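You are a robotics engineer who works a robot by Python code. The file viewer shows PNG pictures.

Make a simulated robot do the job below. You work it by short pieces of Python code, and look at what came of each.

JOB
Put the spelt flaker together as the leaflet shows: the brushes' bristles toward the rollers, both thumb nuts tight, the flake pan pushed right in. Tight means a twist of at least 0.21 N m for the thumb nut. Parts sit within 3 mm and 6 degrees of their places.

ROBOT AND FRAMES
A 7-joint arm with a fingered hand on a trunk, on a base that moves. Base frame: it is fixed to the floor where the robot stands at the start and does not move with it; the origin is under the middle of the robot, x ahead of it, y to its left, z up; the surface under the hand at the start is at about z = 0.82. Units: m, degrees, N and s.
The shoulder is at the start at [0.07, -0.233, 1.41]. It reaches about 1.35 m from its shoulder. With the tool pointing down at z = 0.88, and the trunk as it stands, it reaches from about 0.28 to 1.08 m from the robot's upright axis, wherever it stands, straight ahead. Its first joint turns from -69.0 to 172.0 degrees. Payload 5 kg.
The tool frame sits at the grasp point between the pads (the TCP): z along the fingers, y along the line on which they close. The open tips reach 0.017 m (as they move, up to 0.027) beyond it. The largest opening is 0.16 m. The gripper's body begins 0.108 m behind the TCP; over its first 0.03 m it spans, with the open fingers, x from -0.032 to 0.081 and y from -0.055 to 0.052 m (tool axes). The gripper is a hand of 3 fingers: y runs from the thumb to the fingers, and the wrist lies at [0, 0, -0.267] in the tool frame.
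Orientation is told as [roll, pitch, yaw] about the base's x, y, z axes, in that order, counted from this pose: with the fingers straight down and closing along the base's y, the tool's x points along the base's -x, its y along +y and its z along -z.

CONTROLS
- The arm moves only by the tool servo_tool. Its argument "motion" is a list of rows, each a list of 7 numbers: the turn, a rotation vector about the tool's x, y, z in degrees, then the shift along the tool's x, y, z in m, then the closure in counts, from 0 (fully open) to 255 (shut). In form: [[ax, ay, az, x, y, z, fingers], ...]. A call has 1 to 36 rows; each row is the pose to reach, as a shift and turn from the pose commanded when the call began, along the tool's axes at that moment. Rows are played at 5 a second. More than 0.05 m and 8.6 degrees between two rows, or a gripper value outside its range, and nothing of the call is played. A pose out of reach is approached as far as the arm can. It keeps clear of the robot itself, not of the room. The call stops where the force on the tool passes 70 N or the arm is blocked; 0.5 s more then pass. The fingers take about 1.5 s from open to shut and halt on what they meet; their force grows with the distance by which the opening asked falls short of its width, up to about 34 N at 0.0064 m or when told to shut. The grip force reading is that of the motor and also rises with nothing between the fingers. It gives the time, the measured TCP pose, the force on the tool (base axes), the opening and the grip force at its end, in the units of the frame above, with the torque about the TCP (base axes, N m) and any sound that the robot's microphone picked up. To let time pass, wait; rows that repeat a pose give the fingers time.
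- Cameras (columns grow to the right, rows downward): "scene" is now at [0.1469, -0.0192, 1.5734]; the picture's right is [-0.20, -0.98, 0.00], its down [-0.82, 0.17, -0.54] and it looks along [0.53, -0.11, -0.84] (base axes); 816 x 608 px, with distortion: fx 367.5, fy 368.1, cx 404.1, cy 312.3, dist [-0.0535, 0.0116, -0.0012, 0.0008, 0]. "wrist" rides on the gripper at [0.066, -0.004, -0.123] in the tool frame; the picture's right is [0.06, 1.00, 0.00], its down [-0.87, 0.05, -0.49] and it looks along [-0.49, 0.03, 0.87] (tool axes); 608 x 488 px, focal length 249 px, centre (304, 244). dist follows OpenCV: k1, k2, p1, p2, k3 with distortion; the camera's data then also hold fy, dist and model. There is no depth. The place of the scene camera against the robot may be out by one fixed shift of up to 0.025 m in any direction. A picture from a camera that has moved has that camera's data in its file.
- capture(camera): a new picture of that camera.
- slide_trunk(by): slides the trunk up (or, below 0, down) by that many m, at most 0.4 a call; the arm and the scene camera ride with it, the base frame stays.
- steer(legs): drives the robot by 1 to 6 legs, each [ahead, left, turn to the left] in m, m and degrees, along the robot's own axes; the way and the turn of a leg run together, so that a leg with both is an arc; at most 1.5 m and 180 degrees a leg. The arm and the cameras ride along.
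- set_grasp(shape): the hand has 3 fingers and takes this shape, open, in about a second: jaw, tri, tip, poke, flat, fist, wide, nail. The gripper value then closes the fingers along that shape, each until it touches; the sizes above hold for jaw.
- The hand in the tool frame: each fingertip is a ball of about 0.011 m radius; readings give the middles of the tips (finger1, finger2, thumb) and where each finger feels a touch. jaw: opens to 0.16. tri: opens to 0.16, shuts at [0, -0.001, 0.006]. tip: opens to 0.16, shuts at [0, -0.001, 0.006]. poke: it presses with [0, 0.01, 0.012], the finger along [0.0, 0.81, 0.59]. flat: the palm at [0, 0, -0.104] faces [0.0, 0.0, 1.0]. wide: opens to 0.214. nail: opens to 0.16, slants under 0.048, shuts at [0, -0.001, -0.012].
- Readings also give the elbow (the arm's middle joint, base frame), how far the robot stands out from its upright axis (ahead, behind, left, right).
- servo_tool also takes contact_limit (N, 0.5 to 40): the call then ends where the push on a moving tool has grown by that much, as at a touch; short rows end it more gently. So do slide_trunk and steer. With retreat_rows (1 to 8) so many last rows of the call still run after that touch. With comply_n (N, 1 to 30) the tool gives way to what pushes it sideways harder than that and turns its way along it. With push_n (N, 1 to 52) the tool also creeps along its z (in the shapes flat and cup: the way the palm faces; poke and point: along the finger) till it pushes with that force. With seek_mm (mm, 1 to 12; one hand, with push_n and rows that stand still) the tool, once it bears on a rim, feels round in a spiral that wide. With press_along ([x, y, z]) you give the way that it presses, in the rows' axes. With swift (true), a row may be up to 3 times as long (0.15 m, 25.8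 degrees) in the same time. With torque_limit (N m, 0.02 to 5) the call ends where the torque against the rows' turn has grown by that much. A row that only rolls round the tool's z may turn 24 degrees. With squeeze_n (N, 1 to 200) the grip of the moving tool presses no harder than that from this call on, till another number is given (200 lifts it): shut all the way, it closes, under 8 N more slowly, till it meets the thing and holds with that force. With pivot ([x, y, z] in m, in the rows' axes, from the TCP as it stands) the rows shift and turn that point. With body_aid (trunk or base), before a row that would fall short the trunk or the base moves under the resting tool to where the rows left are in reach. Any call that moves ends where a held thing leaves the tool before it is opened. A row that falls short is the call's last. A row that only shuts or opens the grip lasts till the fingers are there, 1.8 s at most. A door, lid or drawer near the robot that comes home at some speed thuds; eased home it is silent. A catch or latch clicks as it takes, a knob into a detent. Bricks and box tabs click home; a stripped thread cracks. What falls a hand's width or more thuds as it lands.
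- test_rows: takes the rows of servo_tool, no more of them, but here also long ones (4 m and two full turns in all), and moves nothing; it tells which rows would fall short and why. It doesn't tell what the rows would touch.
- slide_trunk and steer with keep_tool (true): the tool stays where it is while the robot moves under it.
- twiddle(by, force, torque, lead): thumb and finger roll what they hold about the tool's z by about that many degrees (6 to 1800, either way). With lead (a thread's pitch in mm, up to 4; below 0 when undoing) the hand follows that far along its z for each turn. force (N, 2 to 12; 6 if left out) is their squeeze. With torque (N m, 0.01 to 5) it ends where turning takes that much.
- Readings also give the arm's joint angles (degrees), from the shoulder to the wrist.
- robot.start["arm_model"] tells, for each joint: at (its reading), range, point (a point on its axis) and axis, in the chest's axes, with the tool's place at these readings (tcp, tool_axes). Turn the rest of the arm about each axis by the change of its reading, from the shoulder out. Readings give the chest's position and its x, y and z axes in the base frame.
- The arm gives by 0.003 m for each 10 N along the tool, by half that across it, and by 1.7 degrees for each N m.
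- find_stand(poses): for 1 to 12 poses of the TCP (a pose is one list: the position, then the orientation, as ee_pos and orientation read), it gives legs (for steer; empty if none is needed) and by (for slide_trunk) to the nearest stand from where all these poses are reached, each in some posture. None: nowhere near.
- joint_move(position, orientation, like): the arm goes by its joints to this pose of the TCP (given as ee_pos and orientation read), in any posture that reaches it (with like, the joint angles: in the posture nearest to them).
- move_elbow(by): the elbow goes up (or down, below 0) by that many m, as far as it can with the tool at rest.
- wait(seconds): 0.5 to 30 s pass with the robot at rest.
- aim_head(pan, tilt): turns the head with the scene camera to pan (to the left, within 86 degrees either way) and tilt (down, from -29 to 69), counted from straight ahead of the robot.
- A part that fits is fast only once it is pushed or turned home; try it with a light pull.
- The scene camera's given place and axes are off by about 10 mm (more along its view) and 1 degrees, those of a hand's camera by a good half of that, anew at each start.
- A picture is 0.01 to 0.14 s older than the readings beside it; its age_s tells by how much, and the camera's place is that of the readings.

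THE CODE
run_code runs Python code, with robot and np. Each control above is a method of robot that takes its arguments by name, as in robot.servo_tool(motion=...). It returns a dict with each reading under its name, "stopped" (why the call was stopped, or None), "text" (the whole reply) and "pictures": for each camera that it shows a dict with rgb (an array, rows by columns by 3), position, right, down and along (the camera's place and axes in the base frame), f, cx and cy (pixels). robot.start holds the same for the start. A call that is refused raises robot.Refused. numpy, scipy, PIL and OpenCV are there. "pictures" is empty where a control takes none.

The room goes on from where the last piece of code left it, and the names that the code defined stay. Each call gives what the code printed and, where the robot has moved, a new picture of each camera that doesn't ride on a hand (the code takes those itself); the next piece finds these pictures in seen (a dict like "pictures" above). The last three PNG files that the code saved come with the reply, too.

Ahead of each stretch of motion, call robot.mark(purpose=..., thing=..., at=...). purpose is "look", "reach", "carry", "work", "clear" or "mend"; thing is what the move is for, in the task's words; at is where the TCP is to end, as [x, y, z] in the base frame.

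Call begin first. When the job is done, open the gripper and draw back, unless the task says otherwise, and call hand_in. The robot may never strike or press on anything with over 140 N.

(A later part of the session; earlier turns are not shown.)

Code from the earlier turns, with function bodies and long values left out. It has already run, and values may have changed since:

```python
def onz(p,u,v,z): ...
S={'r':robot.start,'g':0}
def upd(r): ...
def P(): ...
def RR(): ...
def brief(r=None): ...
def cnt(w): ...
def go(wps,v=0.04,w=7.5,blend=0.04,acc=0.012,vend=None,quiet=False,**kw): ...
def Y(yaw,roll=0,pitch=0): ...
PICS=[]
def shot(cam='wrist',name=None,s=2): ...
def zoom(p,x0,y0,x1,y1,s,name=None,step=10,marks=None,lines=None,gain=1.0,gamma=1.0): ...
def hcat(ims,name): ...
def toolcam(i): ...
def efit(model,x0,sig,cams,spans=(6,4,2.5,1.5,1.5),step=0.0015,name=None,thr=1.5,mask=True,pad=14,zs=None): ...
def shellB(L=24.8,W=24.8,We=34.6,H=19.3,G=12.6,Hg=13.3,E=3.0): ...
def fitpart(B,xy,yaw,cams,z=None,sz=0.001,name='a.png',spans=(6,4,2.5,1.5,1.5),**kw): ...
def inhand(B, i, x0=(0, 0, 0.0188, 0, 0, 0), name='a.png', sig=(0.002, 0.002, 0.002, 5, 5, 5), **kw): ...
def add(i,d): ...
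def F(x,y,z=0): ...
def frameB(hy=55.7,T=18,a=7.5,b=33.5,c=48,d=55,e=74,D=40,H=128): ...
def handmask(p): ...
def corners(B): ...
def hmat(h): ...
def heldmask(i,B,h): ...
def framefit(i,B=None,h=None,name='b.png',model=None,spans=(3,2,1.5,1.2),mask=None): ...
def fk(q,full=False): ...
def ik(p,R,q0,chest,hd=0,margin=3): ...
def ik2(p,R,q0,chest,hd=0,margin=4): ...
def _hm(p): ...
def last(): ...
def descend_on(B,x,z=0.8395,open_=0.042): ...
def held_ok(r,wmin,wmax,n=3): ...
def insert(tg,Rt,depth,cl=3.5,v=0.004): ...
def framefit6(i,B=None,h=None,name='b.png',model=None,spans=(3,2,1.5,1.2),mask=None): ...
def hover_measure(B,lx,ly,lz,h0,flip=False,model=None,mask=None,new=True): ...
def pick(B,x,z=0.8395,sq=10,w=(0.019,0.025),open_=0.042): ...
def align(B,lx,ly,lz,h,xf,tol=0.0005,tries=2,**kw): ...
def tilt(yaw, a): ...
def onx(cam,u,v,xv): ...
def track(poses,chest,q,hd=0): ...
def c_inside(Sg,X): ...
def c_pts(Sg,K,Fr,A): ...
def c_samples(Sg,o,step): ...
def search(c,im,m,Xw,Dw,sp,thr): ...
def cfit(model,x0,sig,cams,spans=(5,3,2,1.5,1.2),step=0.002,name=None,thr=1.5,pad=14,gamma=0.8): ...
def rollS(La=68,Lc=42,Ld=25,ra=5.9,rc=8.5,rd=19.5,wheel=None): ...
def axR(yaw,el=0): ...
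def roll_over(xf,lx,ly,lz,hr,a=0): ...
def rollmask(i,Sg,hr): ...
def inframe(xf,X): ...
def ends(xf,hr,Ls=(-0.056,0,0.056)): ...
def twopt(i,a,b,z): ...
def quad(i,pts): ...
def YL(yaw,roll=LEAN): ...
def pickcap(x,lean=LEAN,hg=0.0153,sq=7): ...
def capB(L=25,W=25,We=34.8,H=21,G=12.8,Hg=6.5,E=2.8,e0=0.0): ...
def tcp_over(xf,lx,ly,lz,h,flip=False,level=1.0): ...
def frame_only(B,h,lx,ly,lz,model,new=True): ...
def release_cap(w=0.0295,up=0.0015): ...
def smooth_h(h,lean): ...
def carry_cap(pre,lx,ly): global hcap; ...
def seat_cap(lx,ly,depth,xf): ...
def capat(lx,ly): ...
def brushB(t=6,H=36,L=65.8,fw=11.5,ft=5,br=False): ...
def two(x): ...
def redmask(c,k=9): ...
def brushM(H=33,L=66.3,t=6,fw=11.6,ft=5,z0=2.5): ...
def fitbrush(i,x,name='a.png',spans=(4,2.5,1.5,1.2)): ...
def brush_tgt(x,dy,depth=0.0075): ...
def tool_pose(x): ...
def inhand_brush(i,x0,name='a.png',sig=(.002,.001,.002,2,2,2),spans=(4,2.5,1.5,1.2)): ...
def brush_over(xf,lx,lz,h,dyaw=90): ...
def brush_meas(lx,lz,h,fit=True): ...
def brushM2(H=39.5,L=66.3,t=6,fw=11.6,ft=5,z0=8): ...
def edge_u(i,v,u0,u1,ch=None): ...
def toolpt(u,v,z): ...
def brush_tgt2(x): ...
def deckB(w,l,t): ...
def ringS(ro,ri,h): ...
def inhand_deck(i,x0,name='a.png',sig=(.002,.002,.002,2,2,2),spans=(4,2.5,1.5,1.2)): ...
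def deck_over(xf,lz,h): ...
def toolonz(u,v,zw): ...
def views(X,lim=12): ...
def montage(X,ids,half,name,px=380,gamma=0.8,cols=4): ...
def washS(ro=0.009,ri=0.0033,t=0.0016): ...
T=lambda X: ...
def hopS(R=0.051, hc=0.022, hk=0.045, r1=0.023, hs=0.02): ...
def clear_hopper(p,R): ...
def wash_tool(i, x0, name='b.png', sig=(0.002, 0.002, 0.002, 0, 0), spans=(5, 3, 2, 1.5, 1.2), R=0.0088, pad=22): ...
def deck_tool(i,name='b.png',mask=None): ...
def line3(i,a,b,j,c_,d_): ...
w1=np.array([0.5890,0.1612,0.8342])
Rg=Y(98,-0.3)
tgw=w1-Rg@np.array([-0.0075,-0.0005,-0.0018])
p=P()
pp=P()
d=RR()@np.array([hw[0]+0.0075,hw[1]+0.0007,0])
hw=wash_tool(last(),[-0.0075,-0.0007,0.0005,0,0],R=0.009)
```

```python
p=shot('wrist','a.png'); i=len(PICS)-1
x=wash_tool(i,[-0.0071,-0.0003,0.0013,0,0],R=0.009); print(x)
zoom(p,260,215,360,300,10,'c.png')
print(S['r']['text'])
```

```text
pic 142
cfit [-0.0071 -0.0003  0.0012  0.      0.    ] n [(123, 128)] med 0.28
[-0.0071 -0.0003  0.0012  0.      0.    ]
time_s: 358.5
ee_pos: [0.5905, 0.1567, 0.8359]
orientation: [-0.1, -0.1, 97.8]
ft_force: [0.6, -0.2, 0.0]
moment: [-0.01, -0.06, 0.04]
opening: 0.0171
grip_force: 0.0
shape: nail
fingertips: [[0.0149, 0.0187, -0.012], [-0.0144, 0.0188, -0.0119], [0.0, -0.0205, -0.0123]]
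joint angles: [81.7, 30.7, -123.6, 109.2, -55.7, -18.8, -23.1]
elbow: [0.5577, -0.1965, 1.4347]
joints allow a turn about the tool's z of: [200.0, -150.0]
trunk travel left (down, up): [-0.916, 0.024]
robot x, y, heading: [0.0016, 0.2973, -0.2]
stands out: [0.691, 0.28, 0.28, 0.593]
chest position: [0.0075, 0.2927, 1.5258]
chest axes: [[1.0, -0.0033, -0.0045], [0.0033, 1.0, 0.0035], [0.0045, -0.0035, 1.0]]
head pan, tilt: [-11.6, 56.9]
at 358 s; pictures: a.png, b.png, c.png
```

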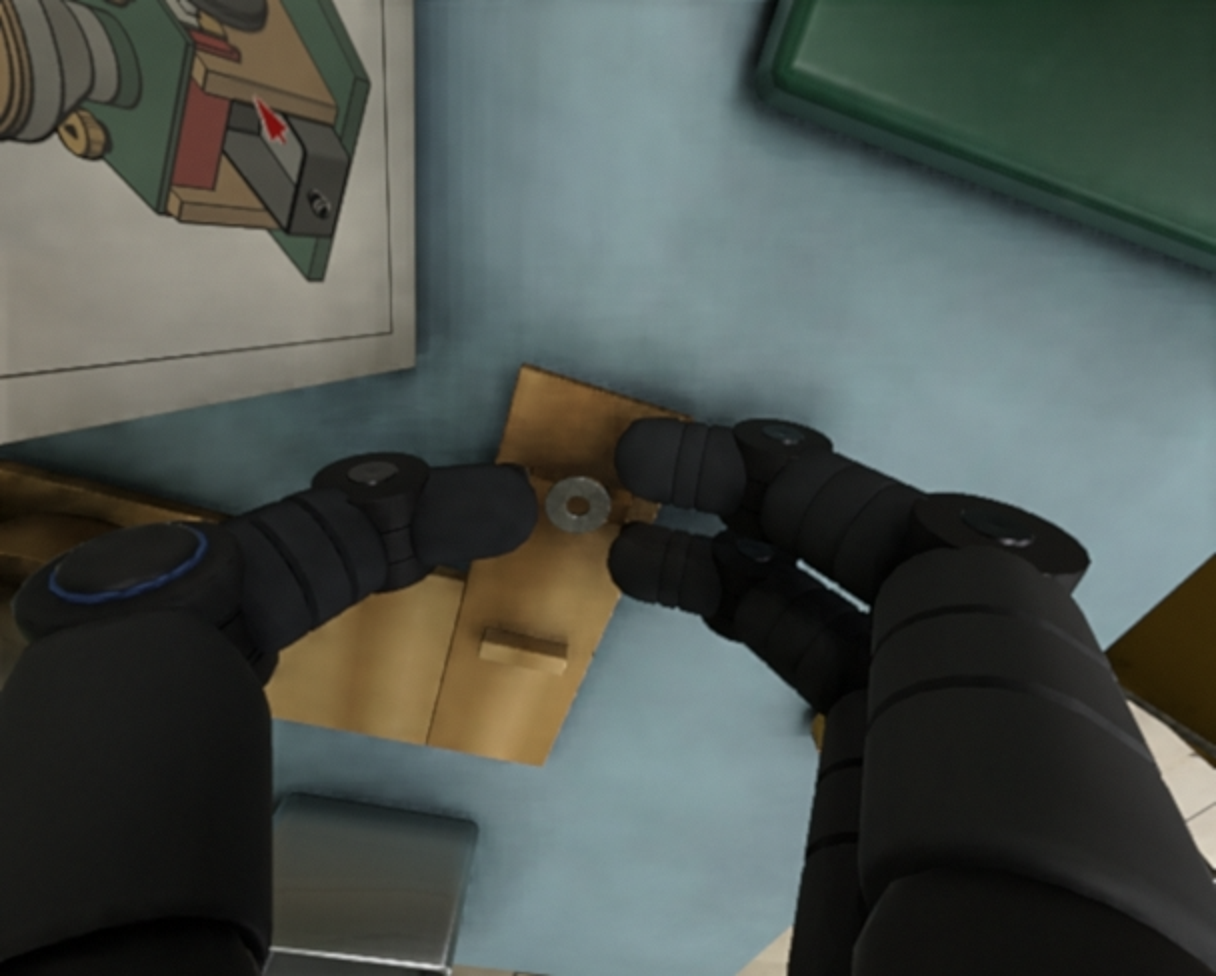

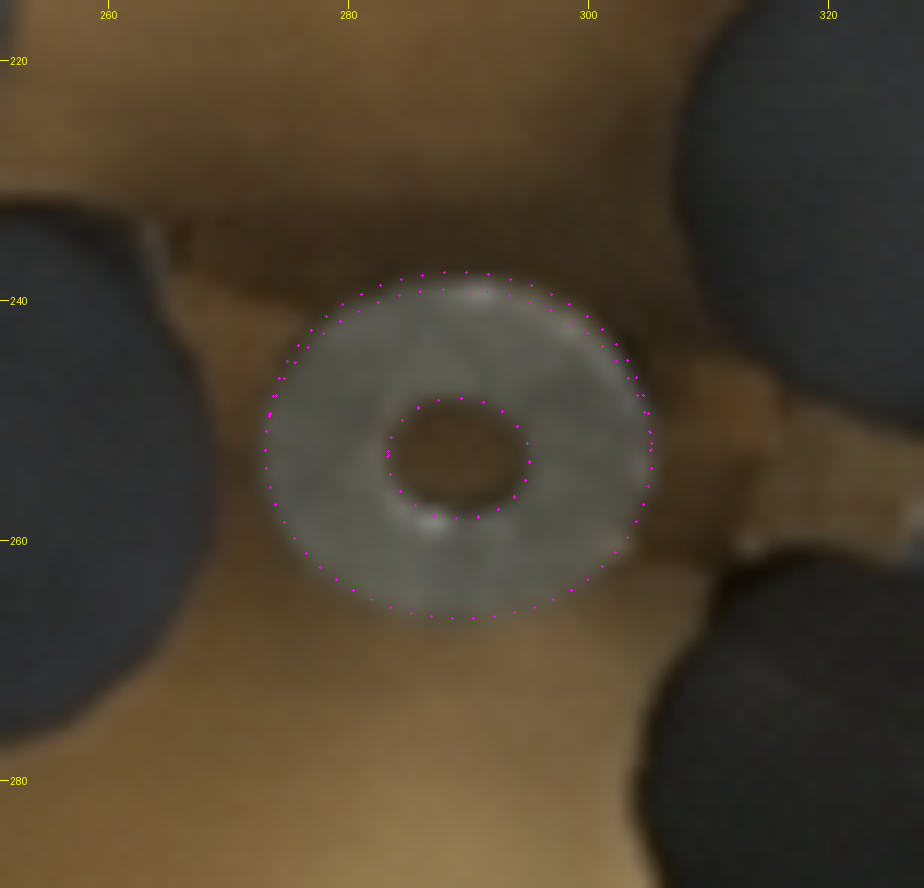

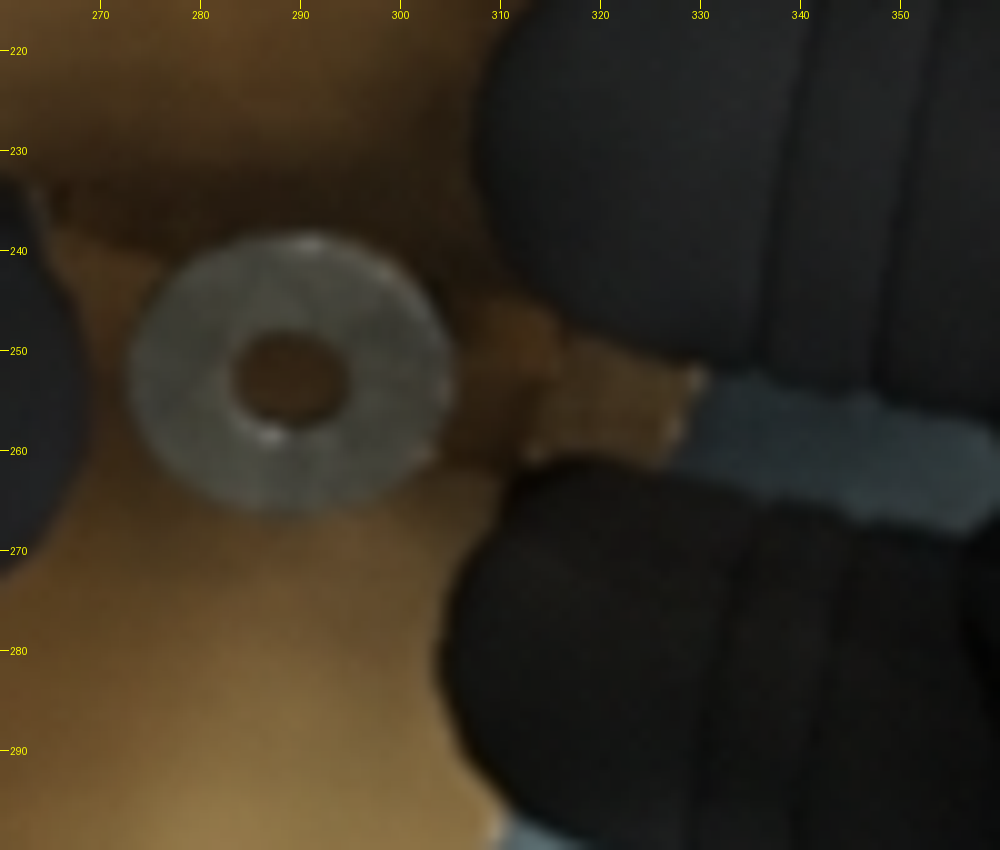

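```python
c=toolcam(142)
for uv in [(266,238),(315,247),(313.5,253),(311,262),(302,262),(311,263),(276,241)]:
    print(uv,np.round(onz(c,*uv,0.0028)*1000,1))
# other ridge in same picture
for uv in [(241.5,316),(284,323),(283,335),(240,328),(240,322),(283,329)]:
    print('other',uv,np.round(onz(c,*uv,0.0028)*1000,1))
a=zoom(PICS[142],225,215,345,345,8,'c.png',gain=1.5,gamma=0.7)
for k in (140,141,139): print(k,PICS[k]['cam'],np.round(PICS[k]['tp'],4))
hcat([zoom(PICS[k],240,190,350,300,6,None,gain=1.4,gamma=0.75) for k in (139,140)],'a.png') if 'hcat' in dir() else None
```

```text
(266, 238) [  1.  -13.3   2.8]
(315, 247) [-3.2 13.9  2.8]
(313.5, 253) [-7.2 13.4  2.8]
(311, 262) [-13.3  12.5   2.8]
(302, 262) [-13.6   7.3   2.8]
(311, 263) [-14.   12.5   2.8]
(276, 241) [-0.6 -7.9  2.8]
other (241.5, 316) [-58.2 -30.2   2.8]
other (284, 323) [-63.4  -2.    2.8]
other (283, 335) [-75.1  -2.4   2.8]
other (240, 328) [-69.5 -31.8   2.8]
other (240, 322) [-63.8 -31.5   2.8]
other (283, 329) [-69.1  -2.6   2.8]
140 wrist [0.5892 0.1525 0.842 ]
141 wrist [0.5905 0.1567 0.8359]
139 wrist [0.4822 0.0244 0.9832]
at 358 s; pictures: c.png, a.png
```

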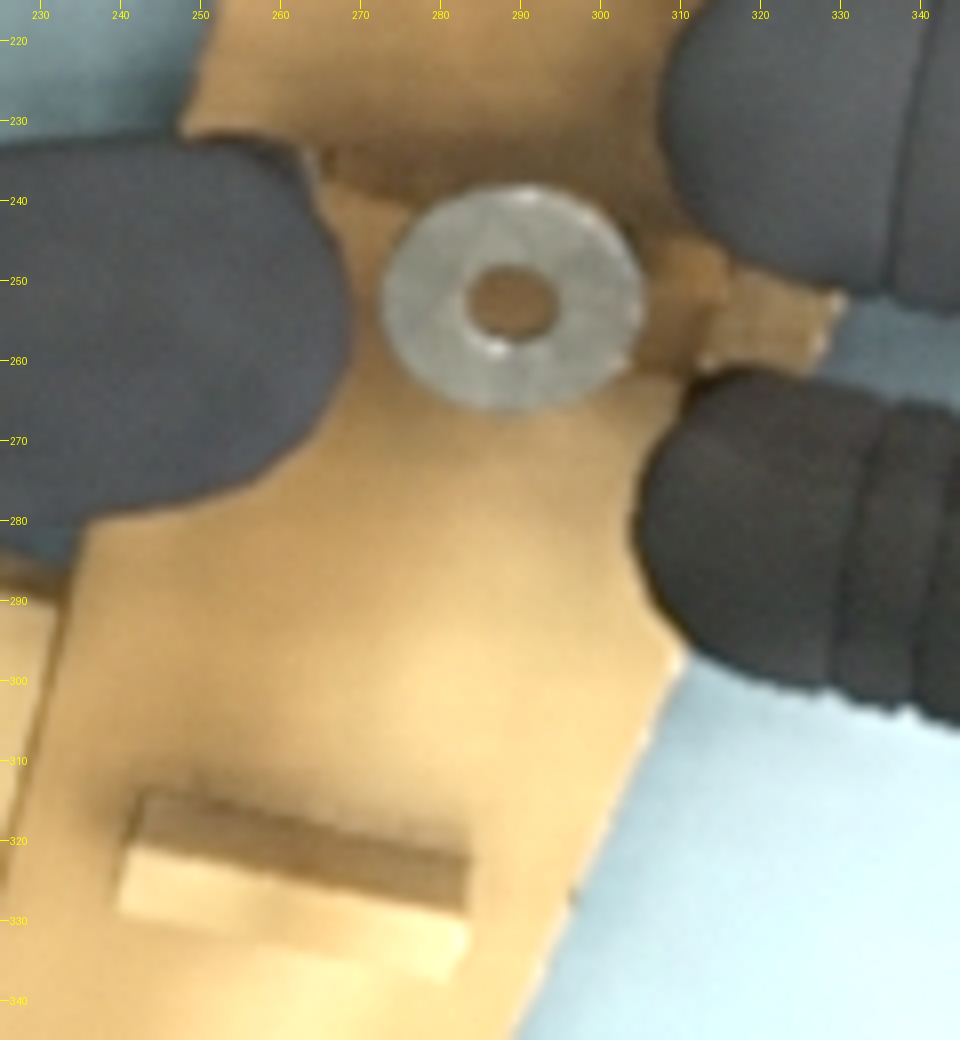

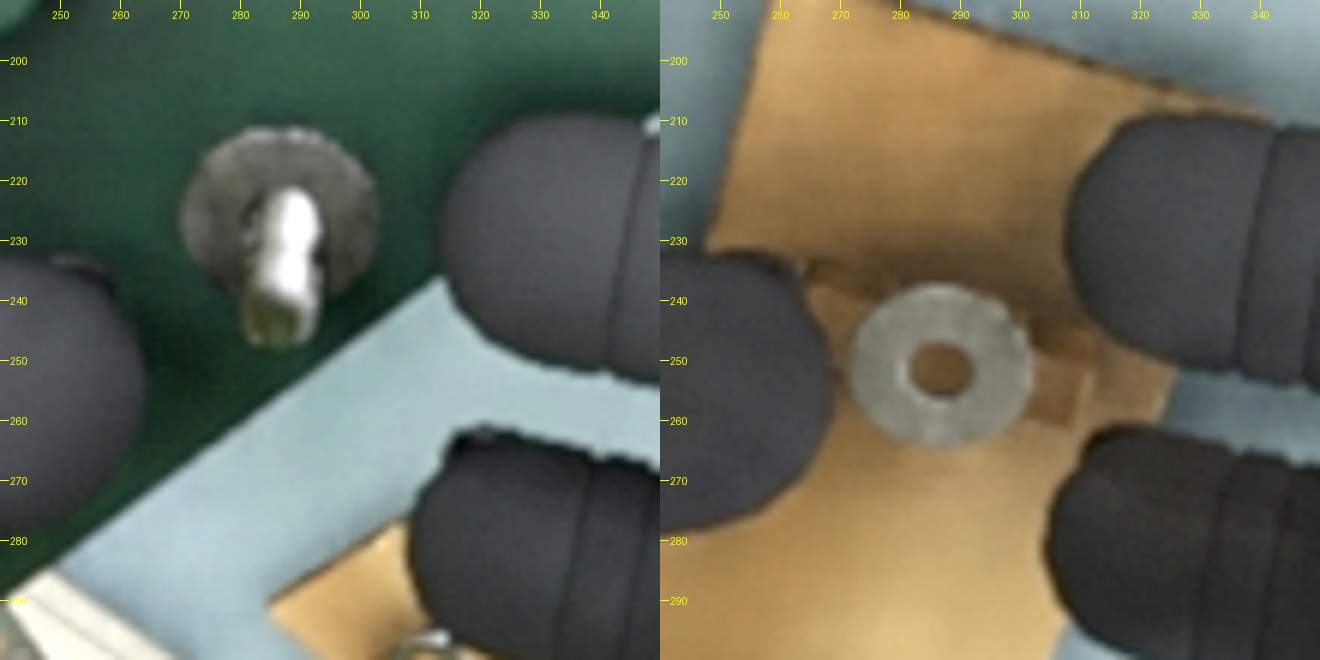

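```python
robot.mark(purpose='reach',thing='washer',at=[0.5905,0.1567,0.833])
g=S['g']; print(g)
r=upd(robot.servo_tool(motion=[[0,0,0,0,0,0,g]]*4,push_n=2.5)); brief(r); print(r['text'])
p=shot('wrist'); i=len(PICS)-1
x=wash_tool(i,[-0.0071,-0.0003,-0.0015,0,0],R=0.009)
```

```text
227.109375
{'time_s': 359.6, 'ee_pos': [0.5901, 0.1563, 0.8336], 'orientation': [-0.2, -0.1, 97.8], 'ft_force': [-0.5, 0.0, 1.0], 'moment': [0.01, 0.0, 0.01], 'opening': 0.0171, 'grip_force': 0.1, 'stopped': None}
    mean force: [-0.02, -0.37, -0.23]
    fingertips: [[0.0149, 0.0187, -0.012], [-0.0144, 0.0188, -0.0119], [0.0, -0.0205, -0.0123]]
    touch: [-, [-0.0103, 0.0114, -0.0012], -]
    joint angles: [81.5, 30.7, -123.6, 109.0, -55.6, -19.0, -23.3]
    joints allow a turn about the tool's z of: [200.0, -150.0]
time_s: 359.6
ee_pos: [0.5901, 0.1563, 0.8336]
orientation: [-0.2, -0.1, 97.8]
ft_force: [-0.5, 0.0, 1.0]
mean force: [-0.02, -0.37, -0.23]
moment: [0.01, 0.0, 0.01]
opening: 0.0171
grip_force: 0.1
shape: nail
fingertips: [[0.0149, 0.0187, -0.012], [-0.0144, 0.0188, -0.0119], [0.0, -0.0205, -0.0123]]
touch: [-, [-0.0103, 0.0114, -0.0012], -]
joint angles: [81.5, 30.7, -123.6, 109.0, -55.6, -19.0, -23.3]
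elbow: [0.5602, -0.198, 1.4322]
joints allow a turn about the tool's z of: [200.0, -150.0]
trunk travel left (down, up): [-0.916, 0.024]
robot x, y, heading: [0.0016, 0.2973, -0.2]
stands out: [0.691, 0.28, 0.28, 0.592]
chest position: [0.0075, 0.2927, 1.5258]
chest axes: [[1.0, -0.0033, -0.0045], [0.0033, 1.0, 0.0035], [0.0045, -0.0035, 1.0]]
head pan, tilt: [-11.6, 56.9]
pic 143
cfit [-0.0073 -0.0008 -0.0015  0.      0.    ] n [(120, 128)] med 0.28
at 360 s; pictures: scene, b.png
```

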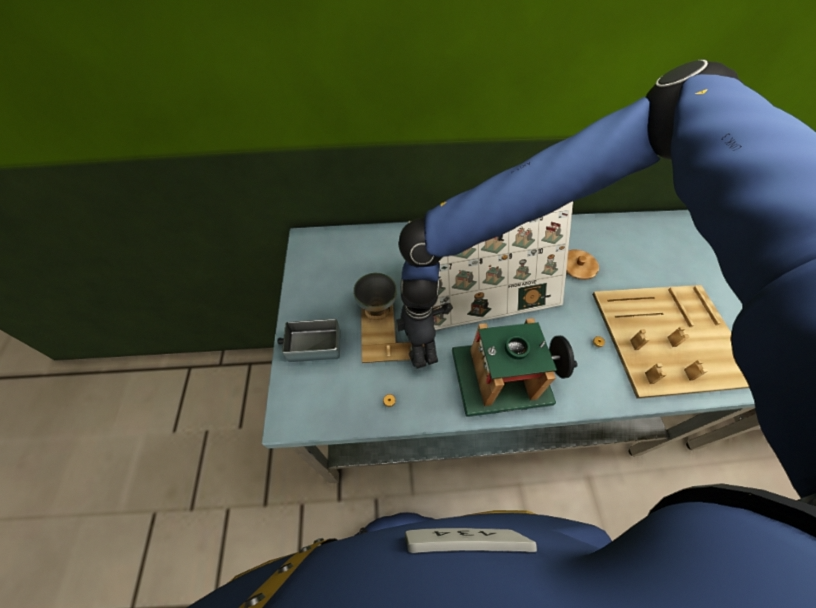

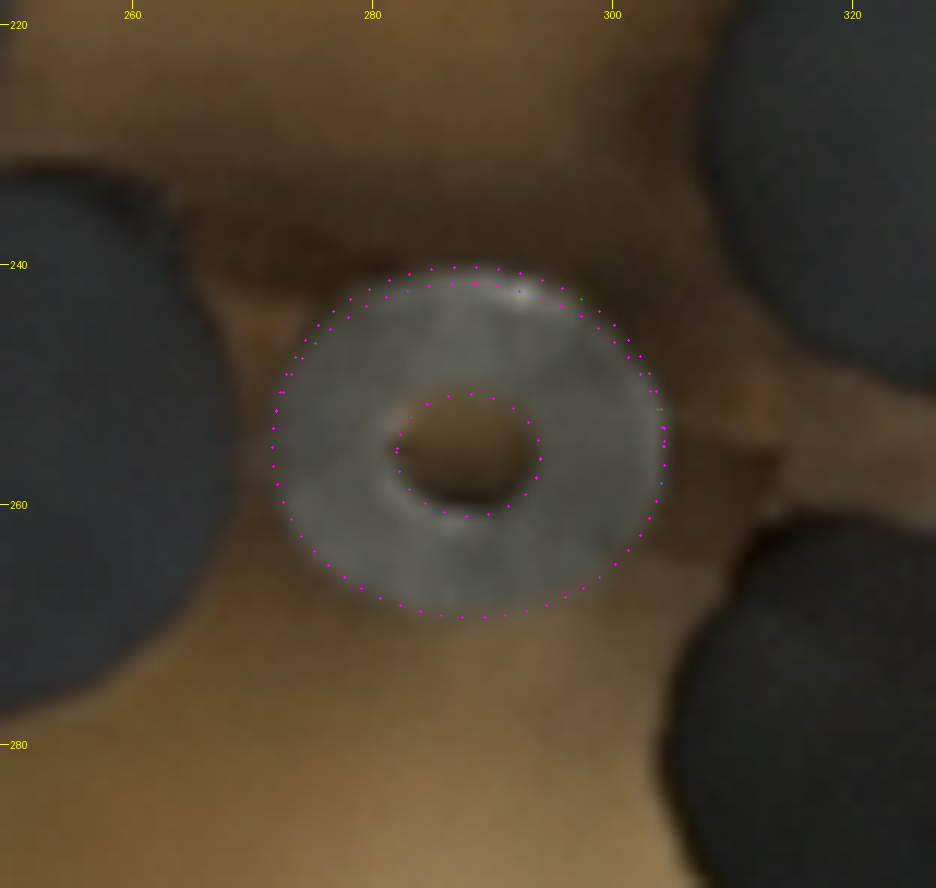

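```python
r=upd(robot.servo_tool(motion=[[0,0,0,0,0,0,g]]*1+[[0,0,0,0,0,0,255]]*4,push_n=3,squeeze_n=5)); S['g']=255; brief(r)
p=shot('wrist'); i=len(PICS)-1
x=wash_tool(i,[-0.0073,-0.0008,-0.0018,0,0],R=0.009)
```

```text
{'time_s': 361.5, 'ee_pos': [0.5902, 0.157, 0.8319], 'orientation': [-0.2, -0.1, 97.8], 'ft_force': [-0.3, -0.4, -0.4], 'moment': [-0.01, 0.03, 0.02], 'opening': 0.003, 'grip_force': 4.3, 'stopped': None}
    mean force: [-0.29, -0.11, 1.87]
    fingertips: [[0.0145, 0.0093, -0.0135], [-0.0147, 0.0121, -0.0126], [-0.0004, -0.0132, -0.0143]]
    joint angles: [81.4, 30.6, -123.6, 108.8, -55.5, -19.0, -23.4]
    joints allow a turn about the tool's z of: [200.0, -150.0]
pic 144
cfit [-0.0064 -0.0006 -0.0022  0.      0.    ] n [(21, 38)] med 0.21
at 362 s; pictures: scene, b.png
```

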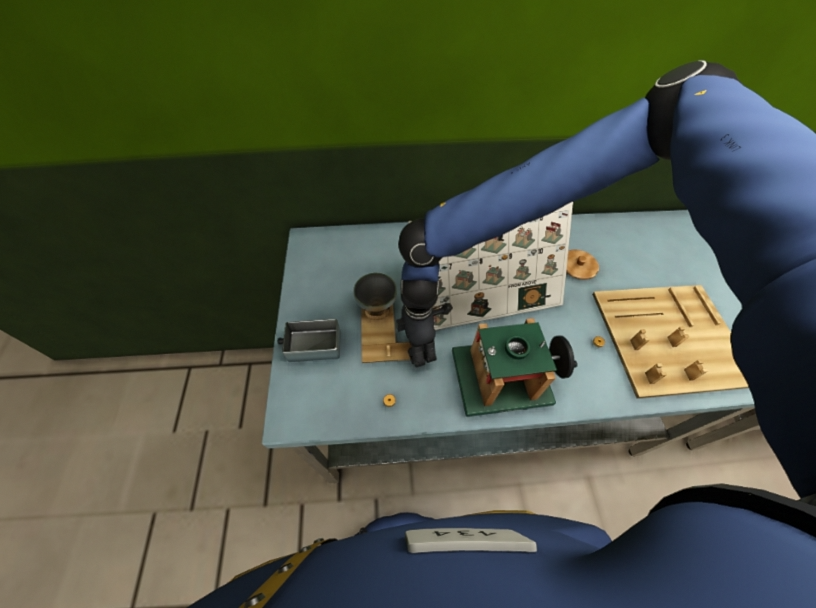

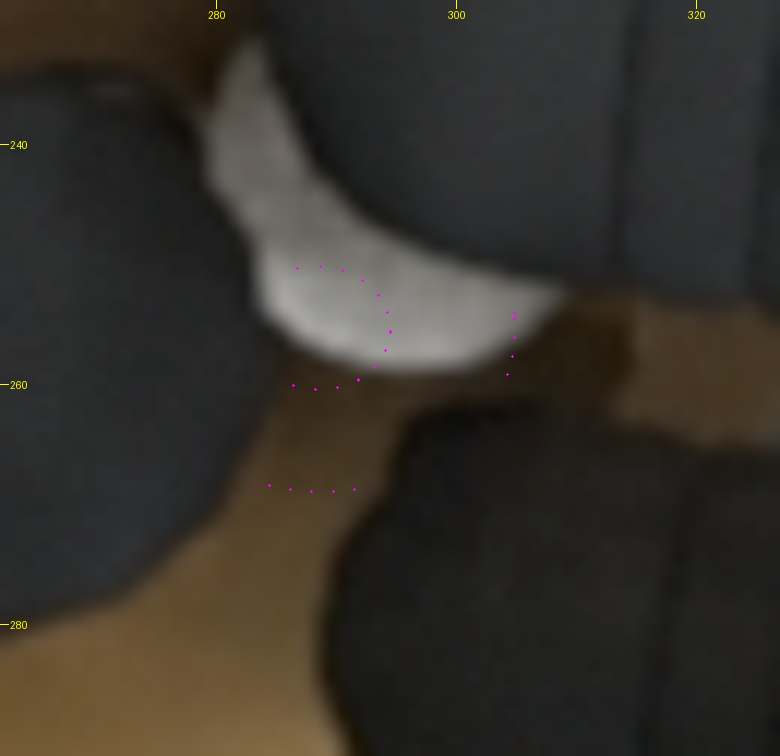

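```python
print(r['text'])
zoom(PICS[144],250,195,350,295,10,'c.png',gain=1.5,gamma=0.7)
c=toolcam(144)
pts=[(283,231),(280,236),(279,242),(281,247),(283.5,252.5),(288,256.5),(296,259),(303,257),(309,252)]
for uv in pts: print(uv,np.round(onz(c,*uv,-0.002)*1000,1))
```

```text
time_s: 361.5
ee_pos: [0.5902, 0.157, 0.8319]
orientation: [-0.2, -0.1, 97.8]
ft_force: [-0.3, -0.4, -0.4]
mean force: [-0.29, -0.11, 1.87]
moment: [-0.01, 0.03, 0.02]
opening: 0.003
grip_force: 4.3
shape: nail
fingertips: [[0.0145, 0.0093, -0.0135], [-0.0147, 0.0121, -0.0126], [-0.0004, -0.0132, -0.0143]]
joint angles: [81.4, 30.6, -123.6, 108.8, -55.5, -19.0, -23.4]
elbow: [0.5612, -0.1938, 1.433]
joints allow a turn about the tool's z of: [200.0, -150.0]
trunk travel left (down, up): [-0.916, 0.024]
robot x, y, heading: [0.0016, 0.2973, -0.2]
stands out: [0.691, 0.28, 0.28, 0.592]
chest position: [0.0075, 0.2927, 1.5258]
chest axes: [[1.0, -0.0033, -0.0045], [0.0033, 1.0, 0.0034], [0.0045, -0.0035, 1.0]]
head pan, tilt: [-11.6, 56.9]
(283, 231) [ 8.2 -3.9 -2. ]
(280, 236) [ 5.2 -5.4 -2. ]
(279, 242) [ 1.6 -5.9 -2. ]
(281, 247) [-1.5 -4.8 -2. ]
(283.5, 252.5) [-4.8 -3.4 -2. ]
(288, 256.5) [-7.3 -0.8 -2. ]
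(296, 259) [-8.7  3.6 -2. ]
(303, 257) [-7.1  7.4 -2. ]
(309, 252) [-3.8 10.5 -2. ]
at 362 s; pictures: c.png
```

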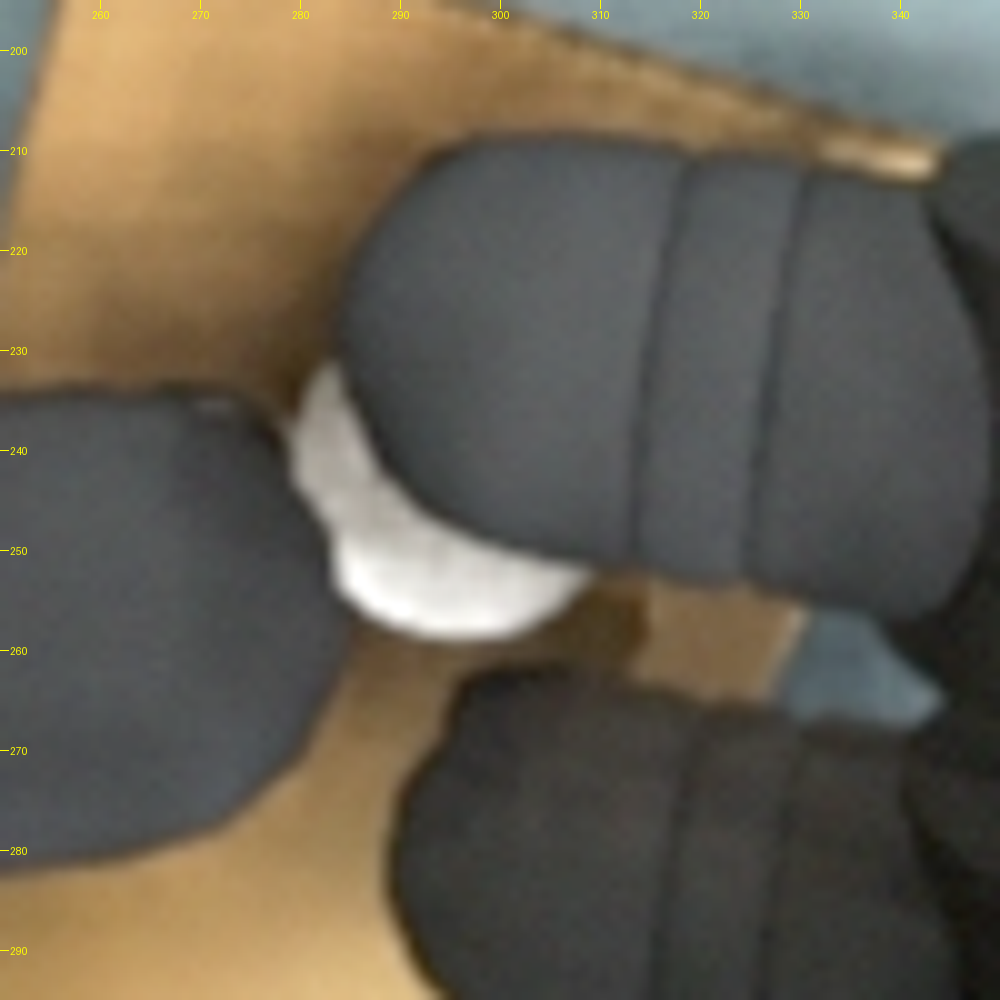

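```python
p=shot('wrist'); i=len(PICS)-1
zoom(PICS[i],250,195,350,295,10,'c.png',gain=1.5,gamma=0.7)
print(p.get('age_s'))
```

```text
pic 145
0.044
at 363 s; pictures: c.png
```

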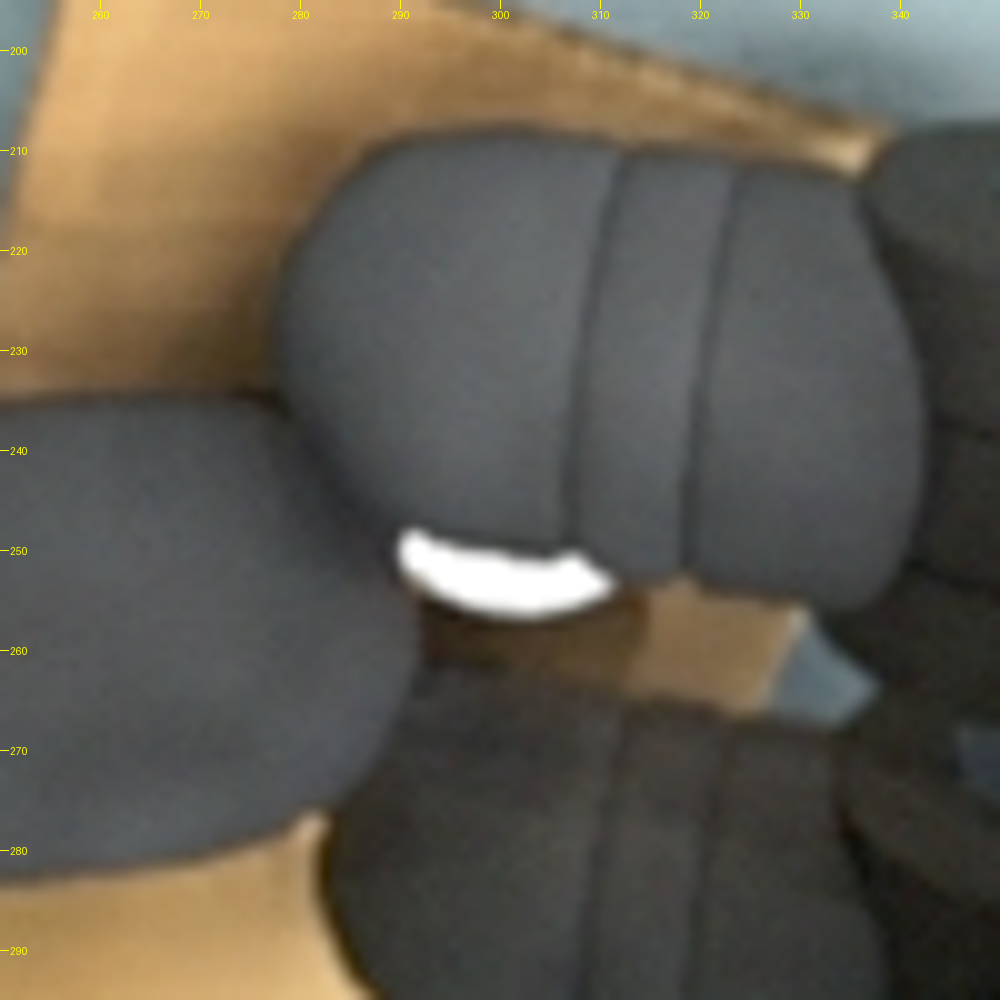

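```python
robot.mark(purpose='mend',thing='washer',at=[0.590,0.157,0.850])
r=upd(robot.servo_tool(motion=[[0,0,0,0,0,-0.004,255],[0,0,0,0,0,-0.010,250],[0,0,0,0,0,-0.016,235],[0,0,0,0,0,-0.018,cnt(0.024)]])); S['g']=cnt(0.024); brief(r)
p=shot('wrist','a.png'); i=len(PICS)-1
zoom(PICS[i],240,180,350,290,9,'c.png',gain=1.2,gamma=0.8)
```

```text
{'time_s': 363.6, 'ee_pos': [0.5903, 0.1569, 0.832], 'orientation': [-0.1, -0.1, 97.8], 'ft_force': [0.2, 0.7, -0.6], 'moment': [0.01, 0.0, -0.03], 'opening': 0.0, 'grip_force': 5.1, 'stopped': 'stopped in row 1: the held thing left the tool; the commanded pose is now the measured one'}
    fingertips: [[0.0157, 0.0049, -0.0119], [-0.0156, 0.0072, -0.0127], [-0.0001, -0.0086, -0.015]]
    joint angles: [81.4, 30.6, -123.6, 108.8, -55.5, -19.0, -23.4]
    joints allow a turn about the tool's z of: [200.0, -150.0]
    stopped in row 1: the held thing left the tool; the commanded pose is now the measured one
pic 146
at 364 s; pictures: scene, a.png, c.png
```

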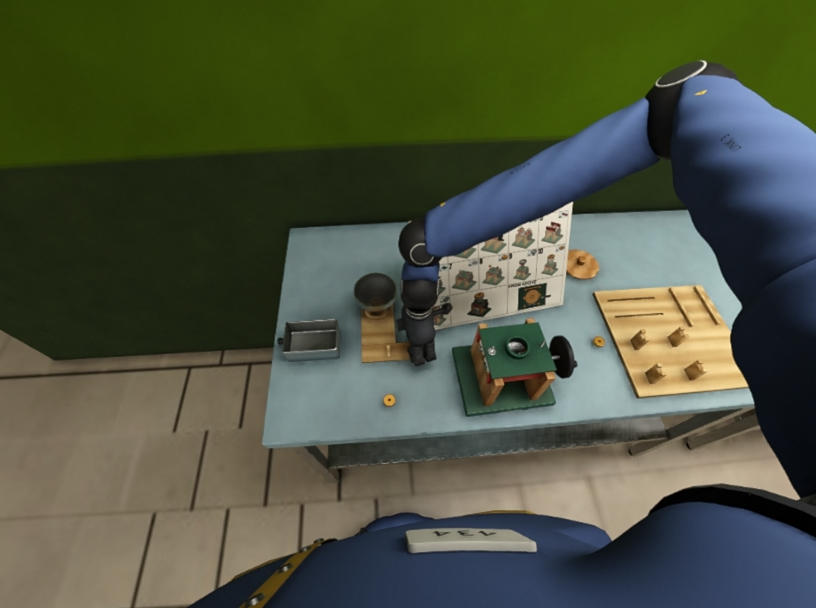

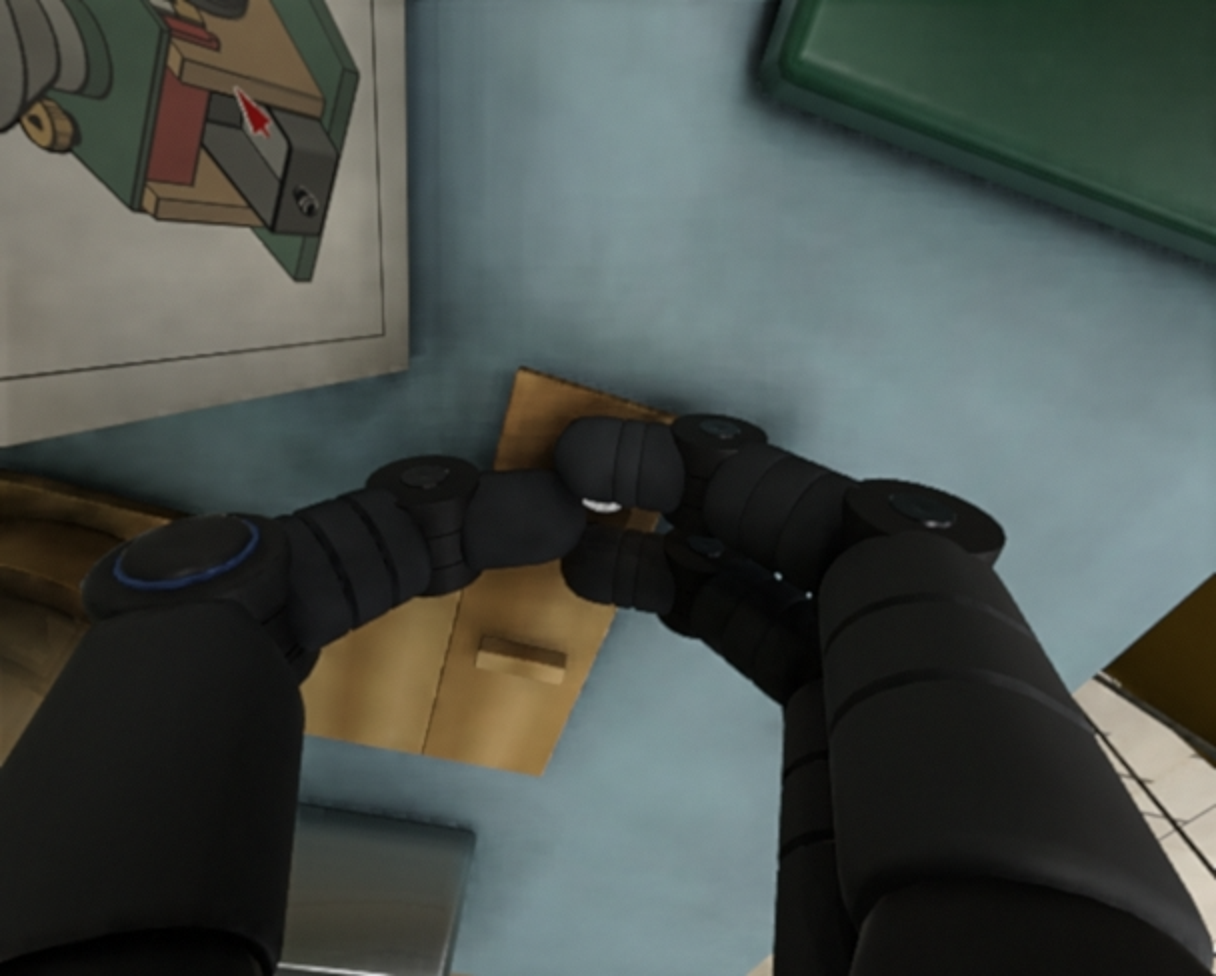

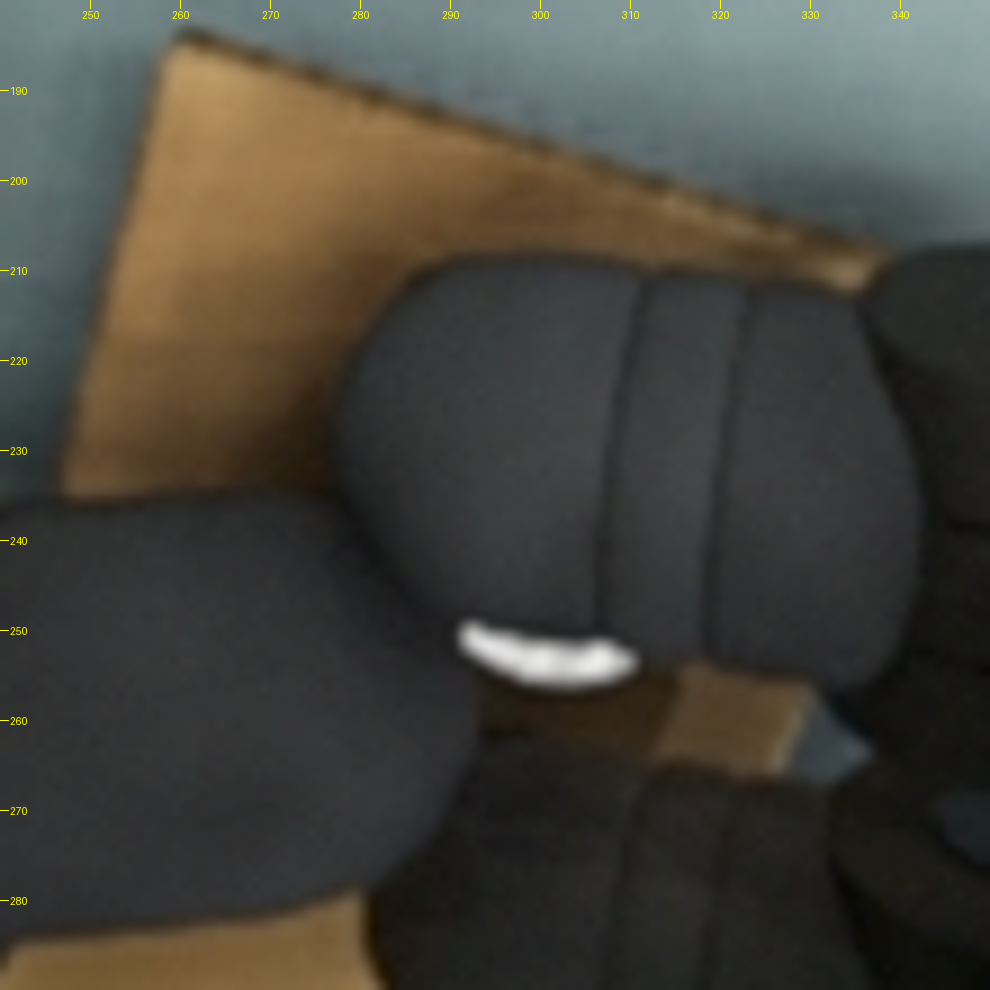

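```python
r=upd(robot.servo_tool(motion=[[0,0,0,0,0,-0.005,255],[0,0,0,0,0,-0.011,250],[0,0,0,0,0,-0.016,230],[0,0,0,0,0,-0.018,cnt(0.030)]])); S['g']=cnt(0.030); brief(r)
p=shot('wrist','a.png'); i=len(PICS)-1
zoom(PICS[i],240,180,350,290,9,'c.png',gain=1.2,gamma=0.8)
```

```text
{'time_s': 364.9, 'ee_pos': [0.5908, 0.1582, 0.8498], 'orientation': [-0.2, -0.1, 97.8], 'ft_force': [-0.9, 0.2, 0.6], 'moment': [0.01, -0.03, -0.01], 'opening': 0.0254, 'grip_force': 0.0, 'stopped': None}
    fingertips: [[0.0157, 0.0251, -0.0125], [-0.0145, 0.0246, -0.0119], [-0.0004, -0.0264, -0.0128]]
    joint angles: [82.6, 31.1, -122.9, 110.4, -56.9, -18.5, -22.3]
    joints allow a turn about the tool's z of: [200.0, -150.0]
pic 147
at 365 s; pictures: scene, a.png, c.png
```

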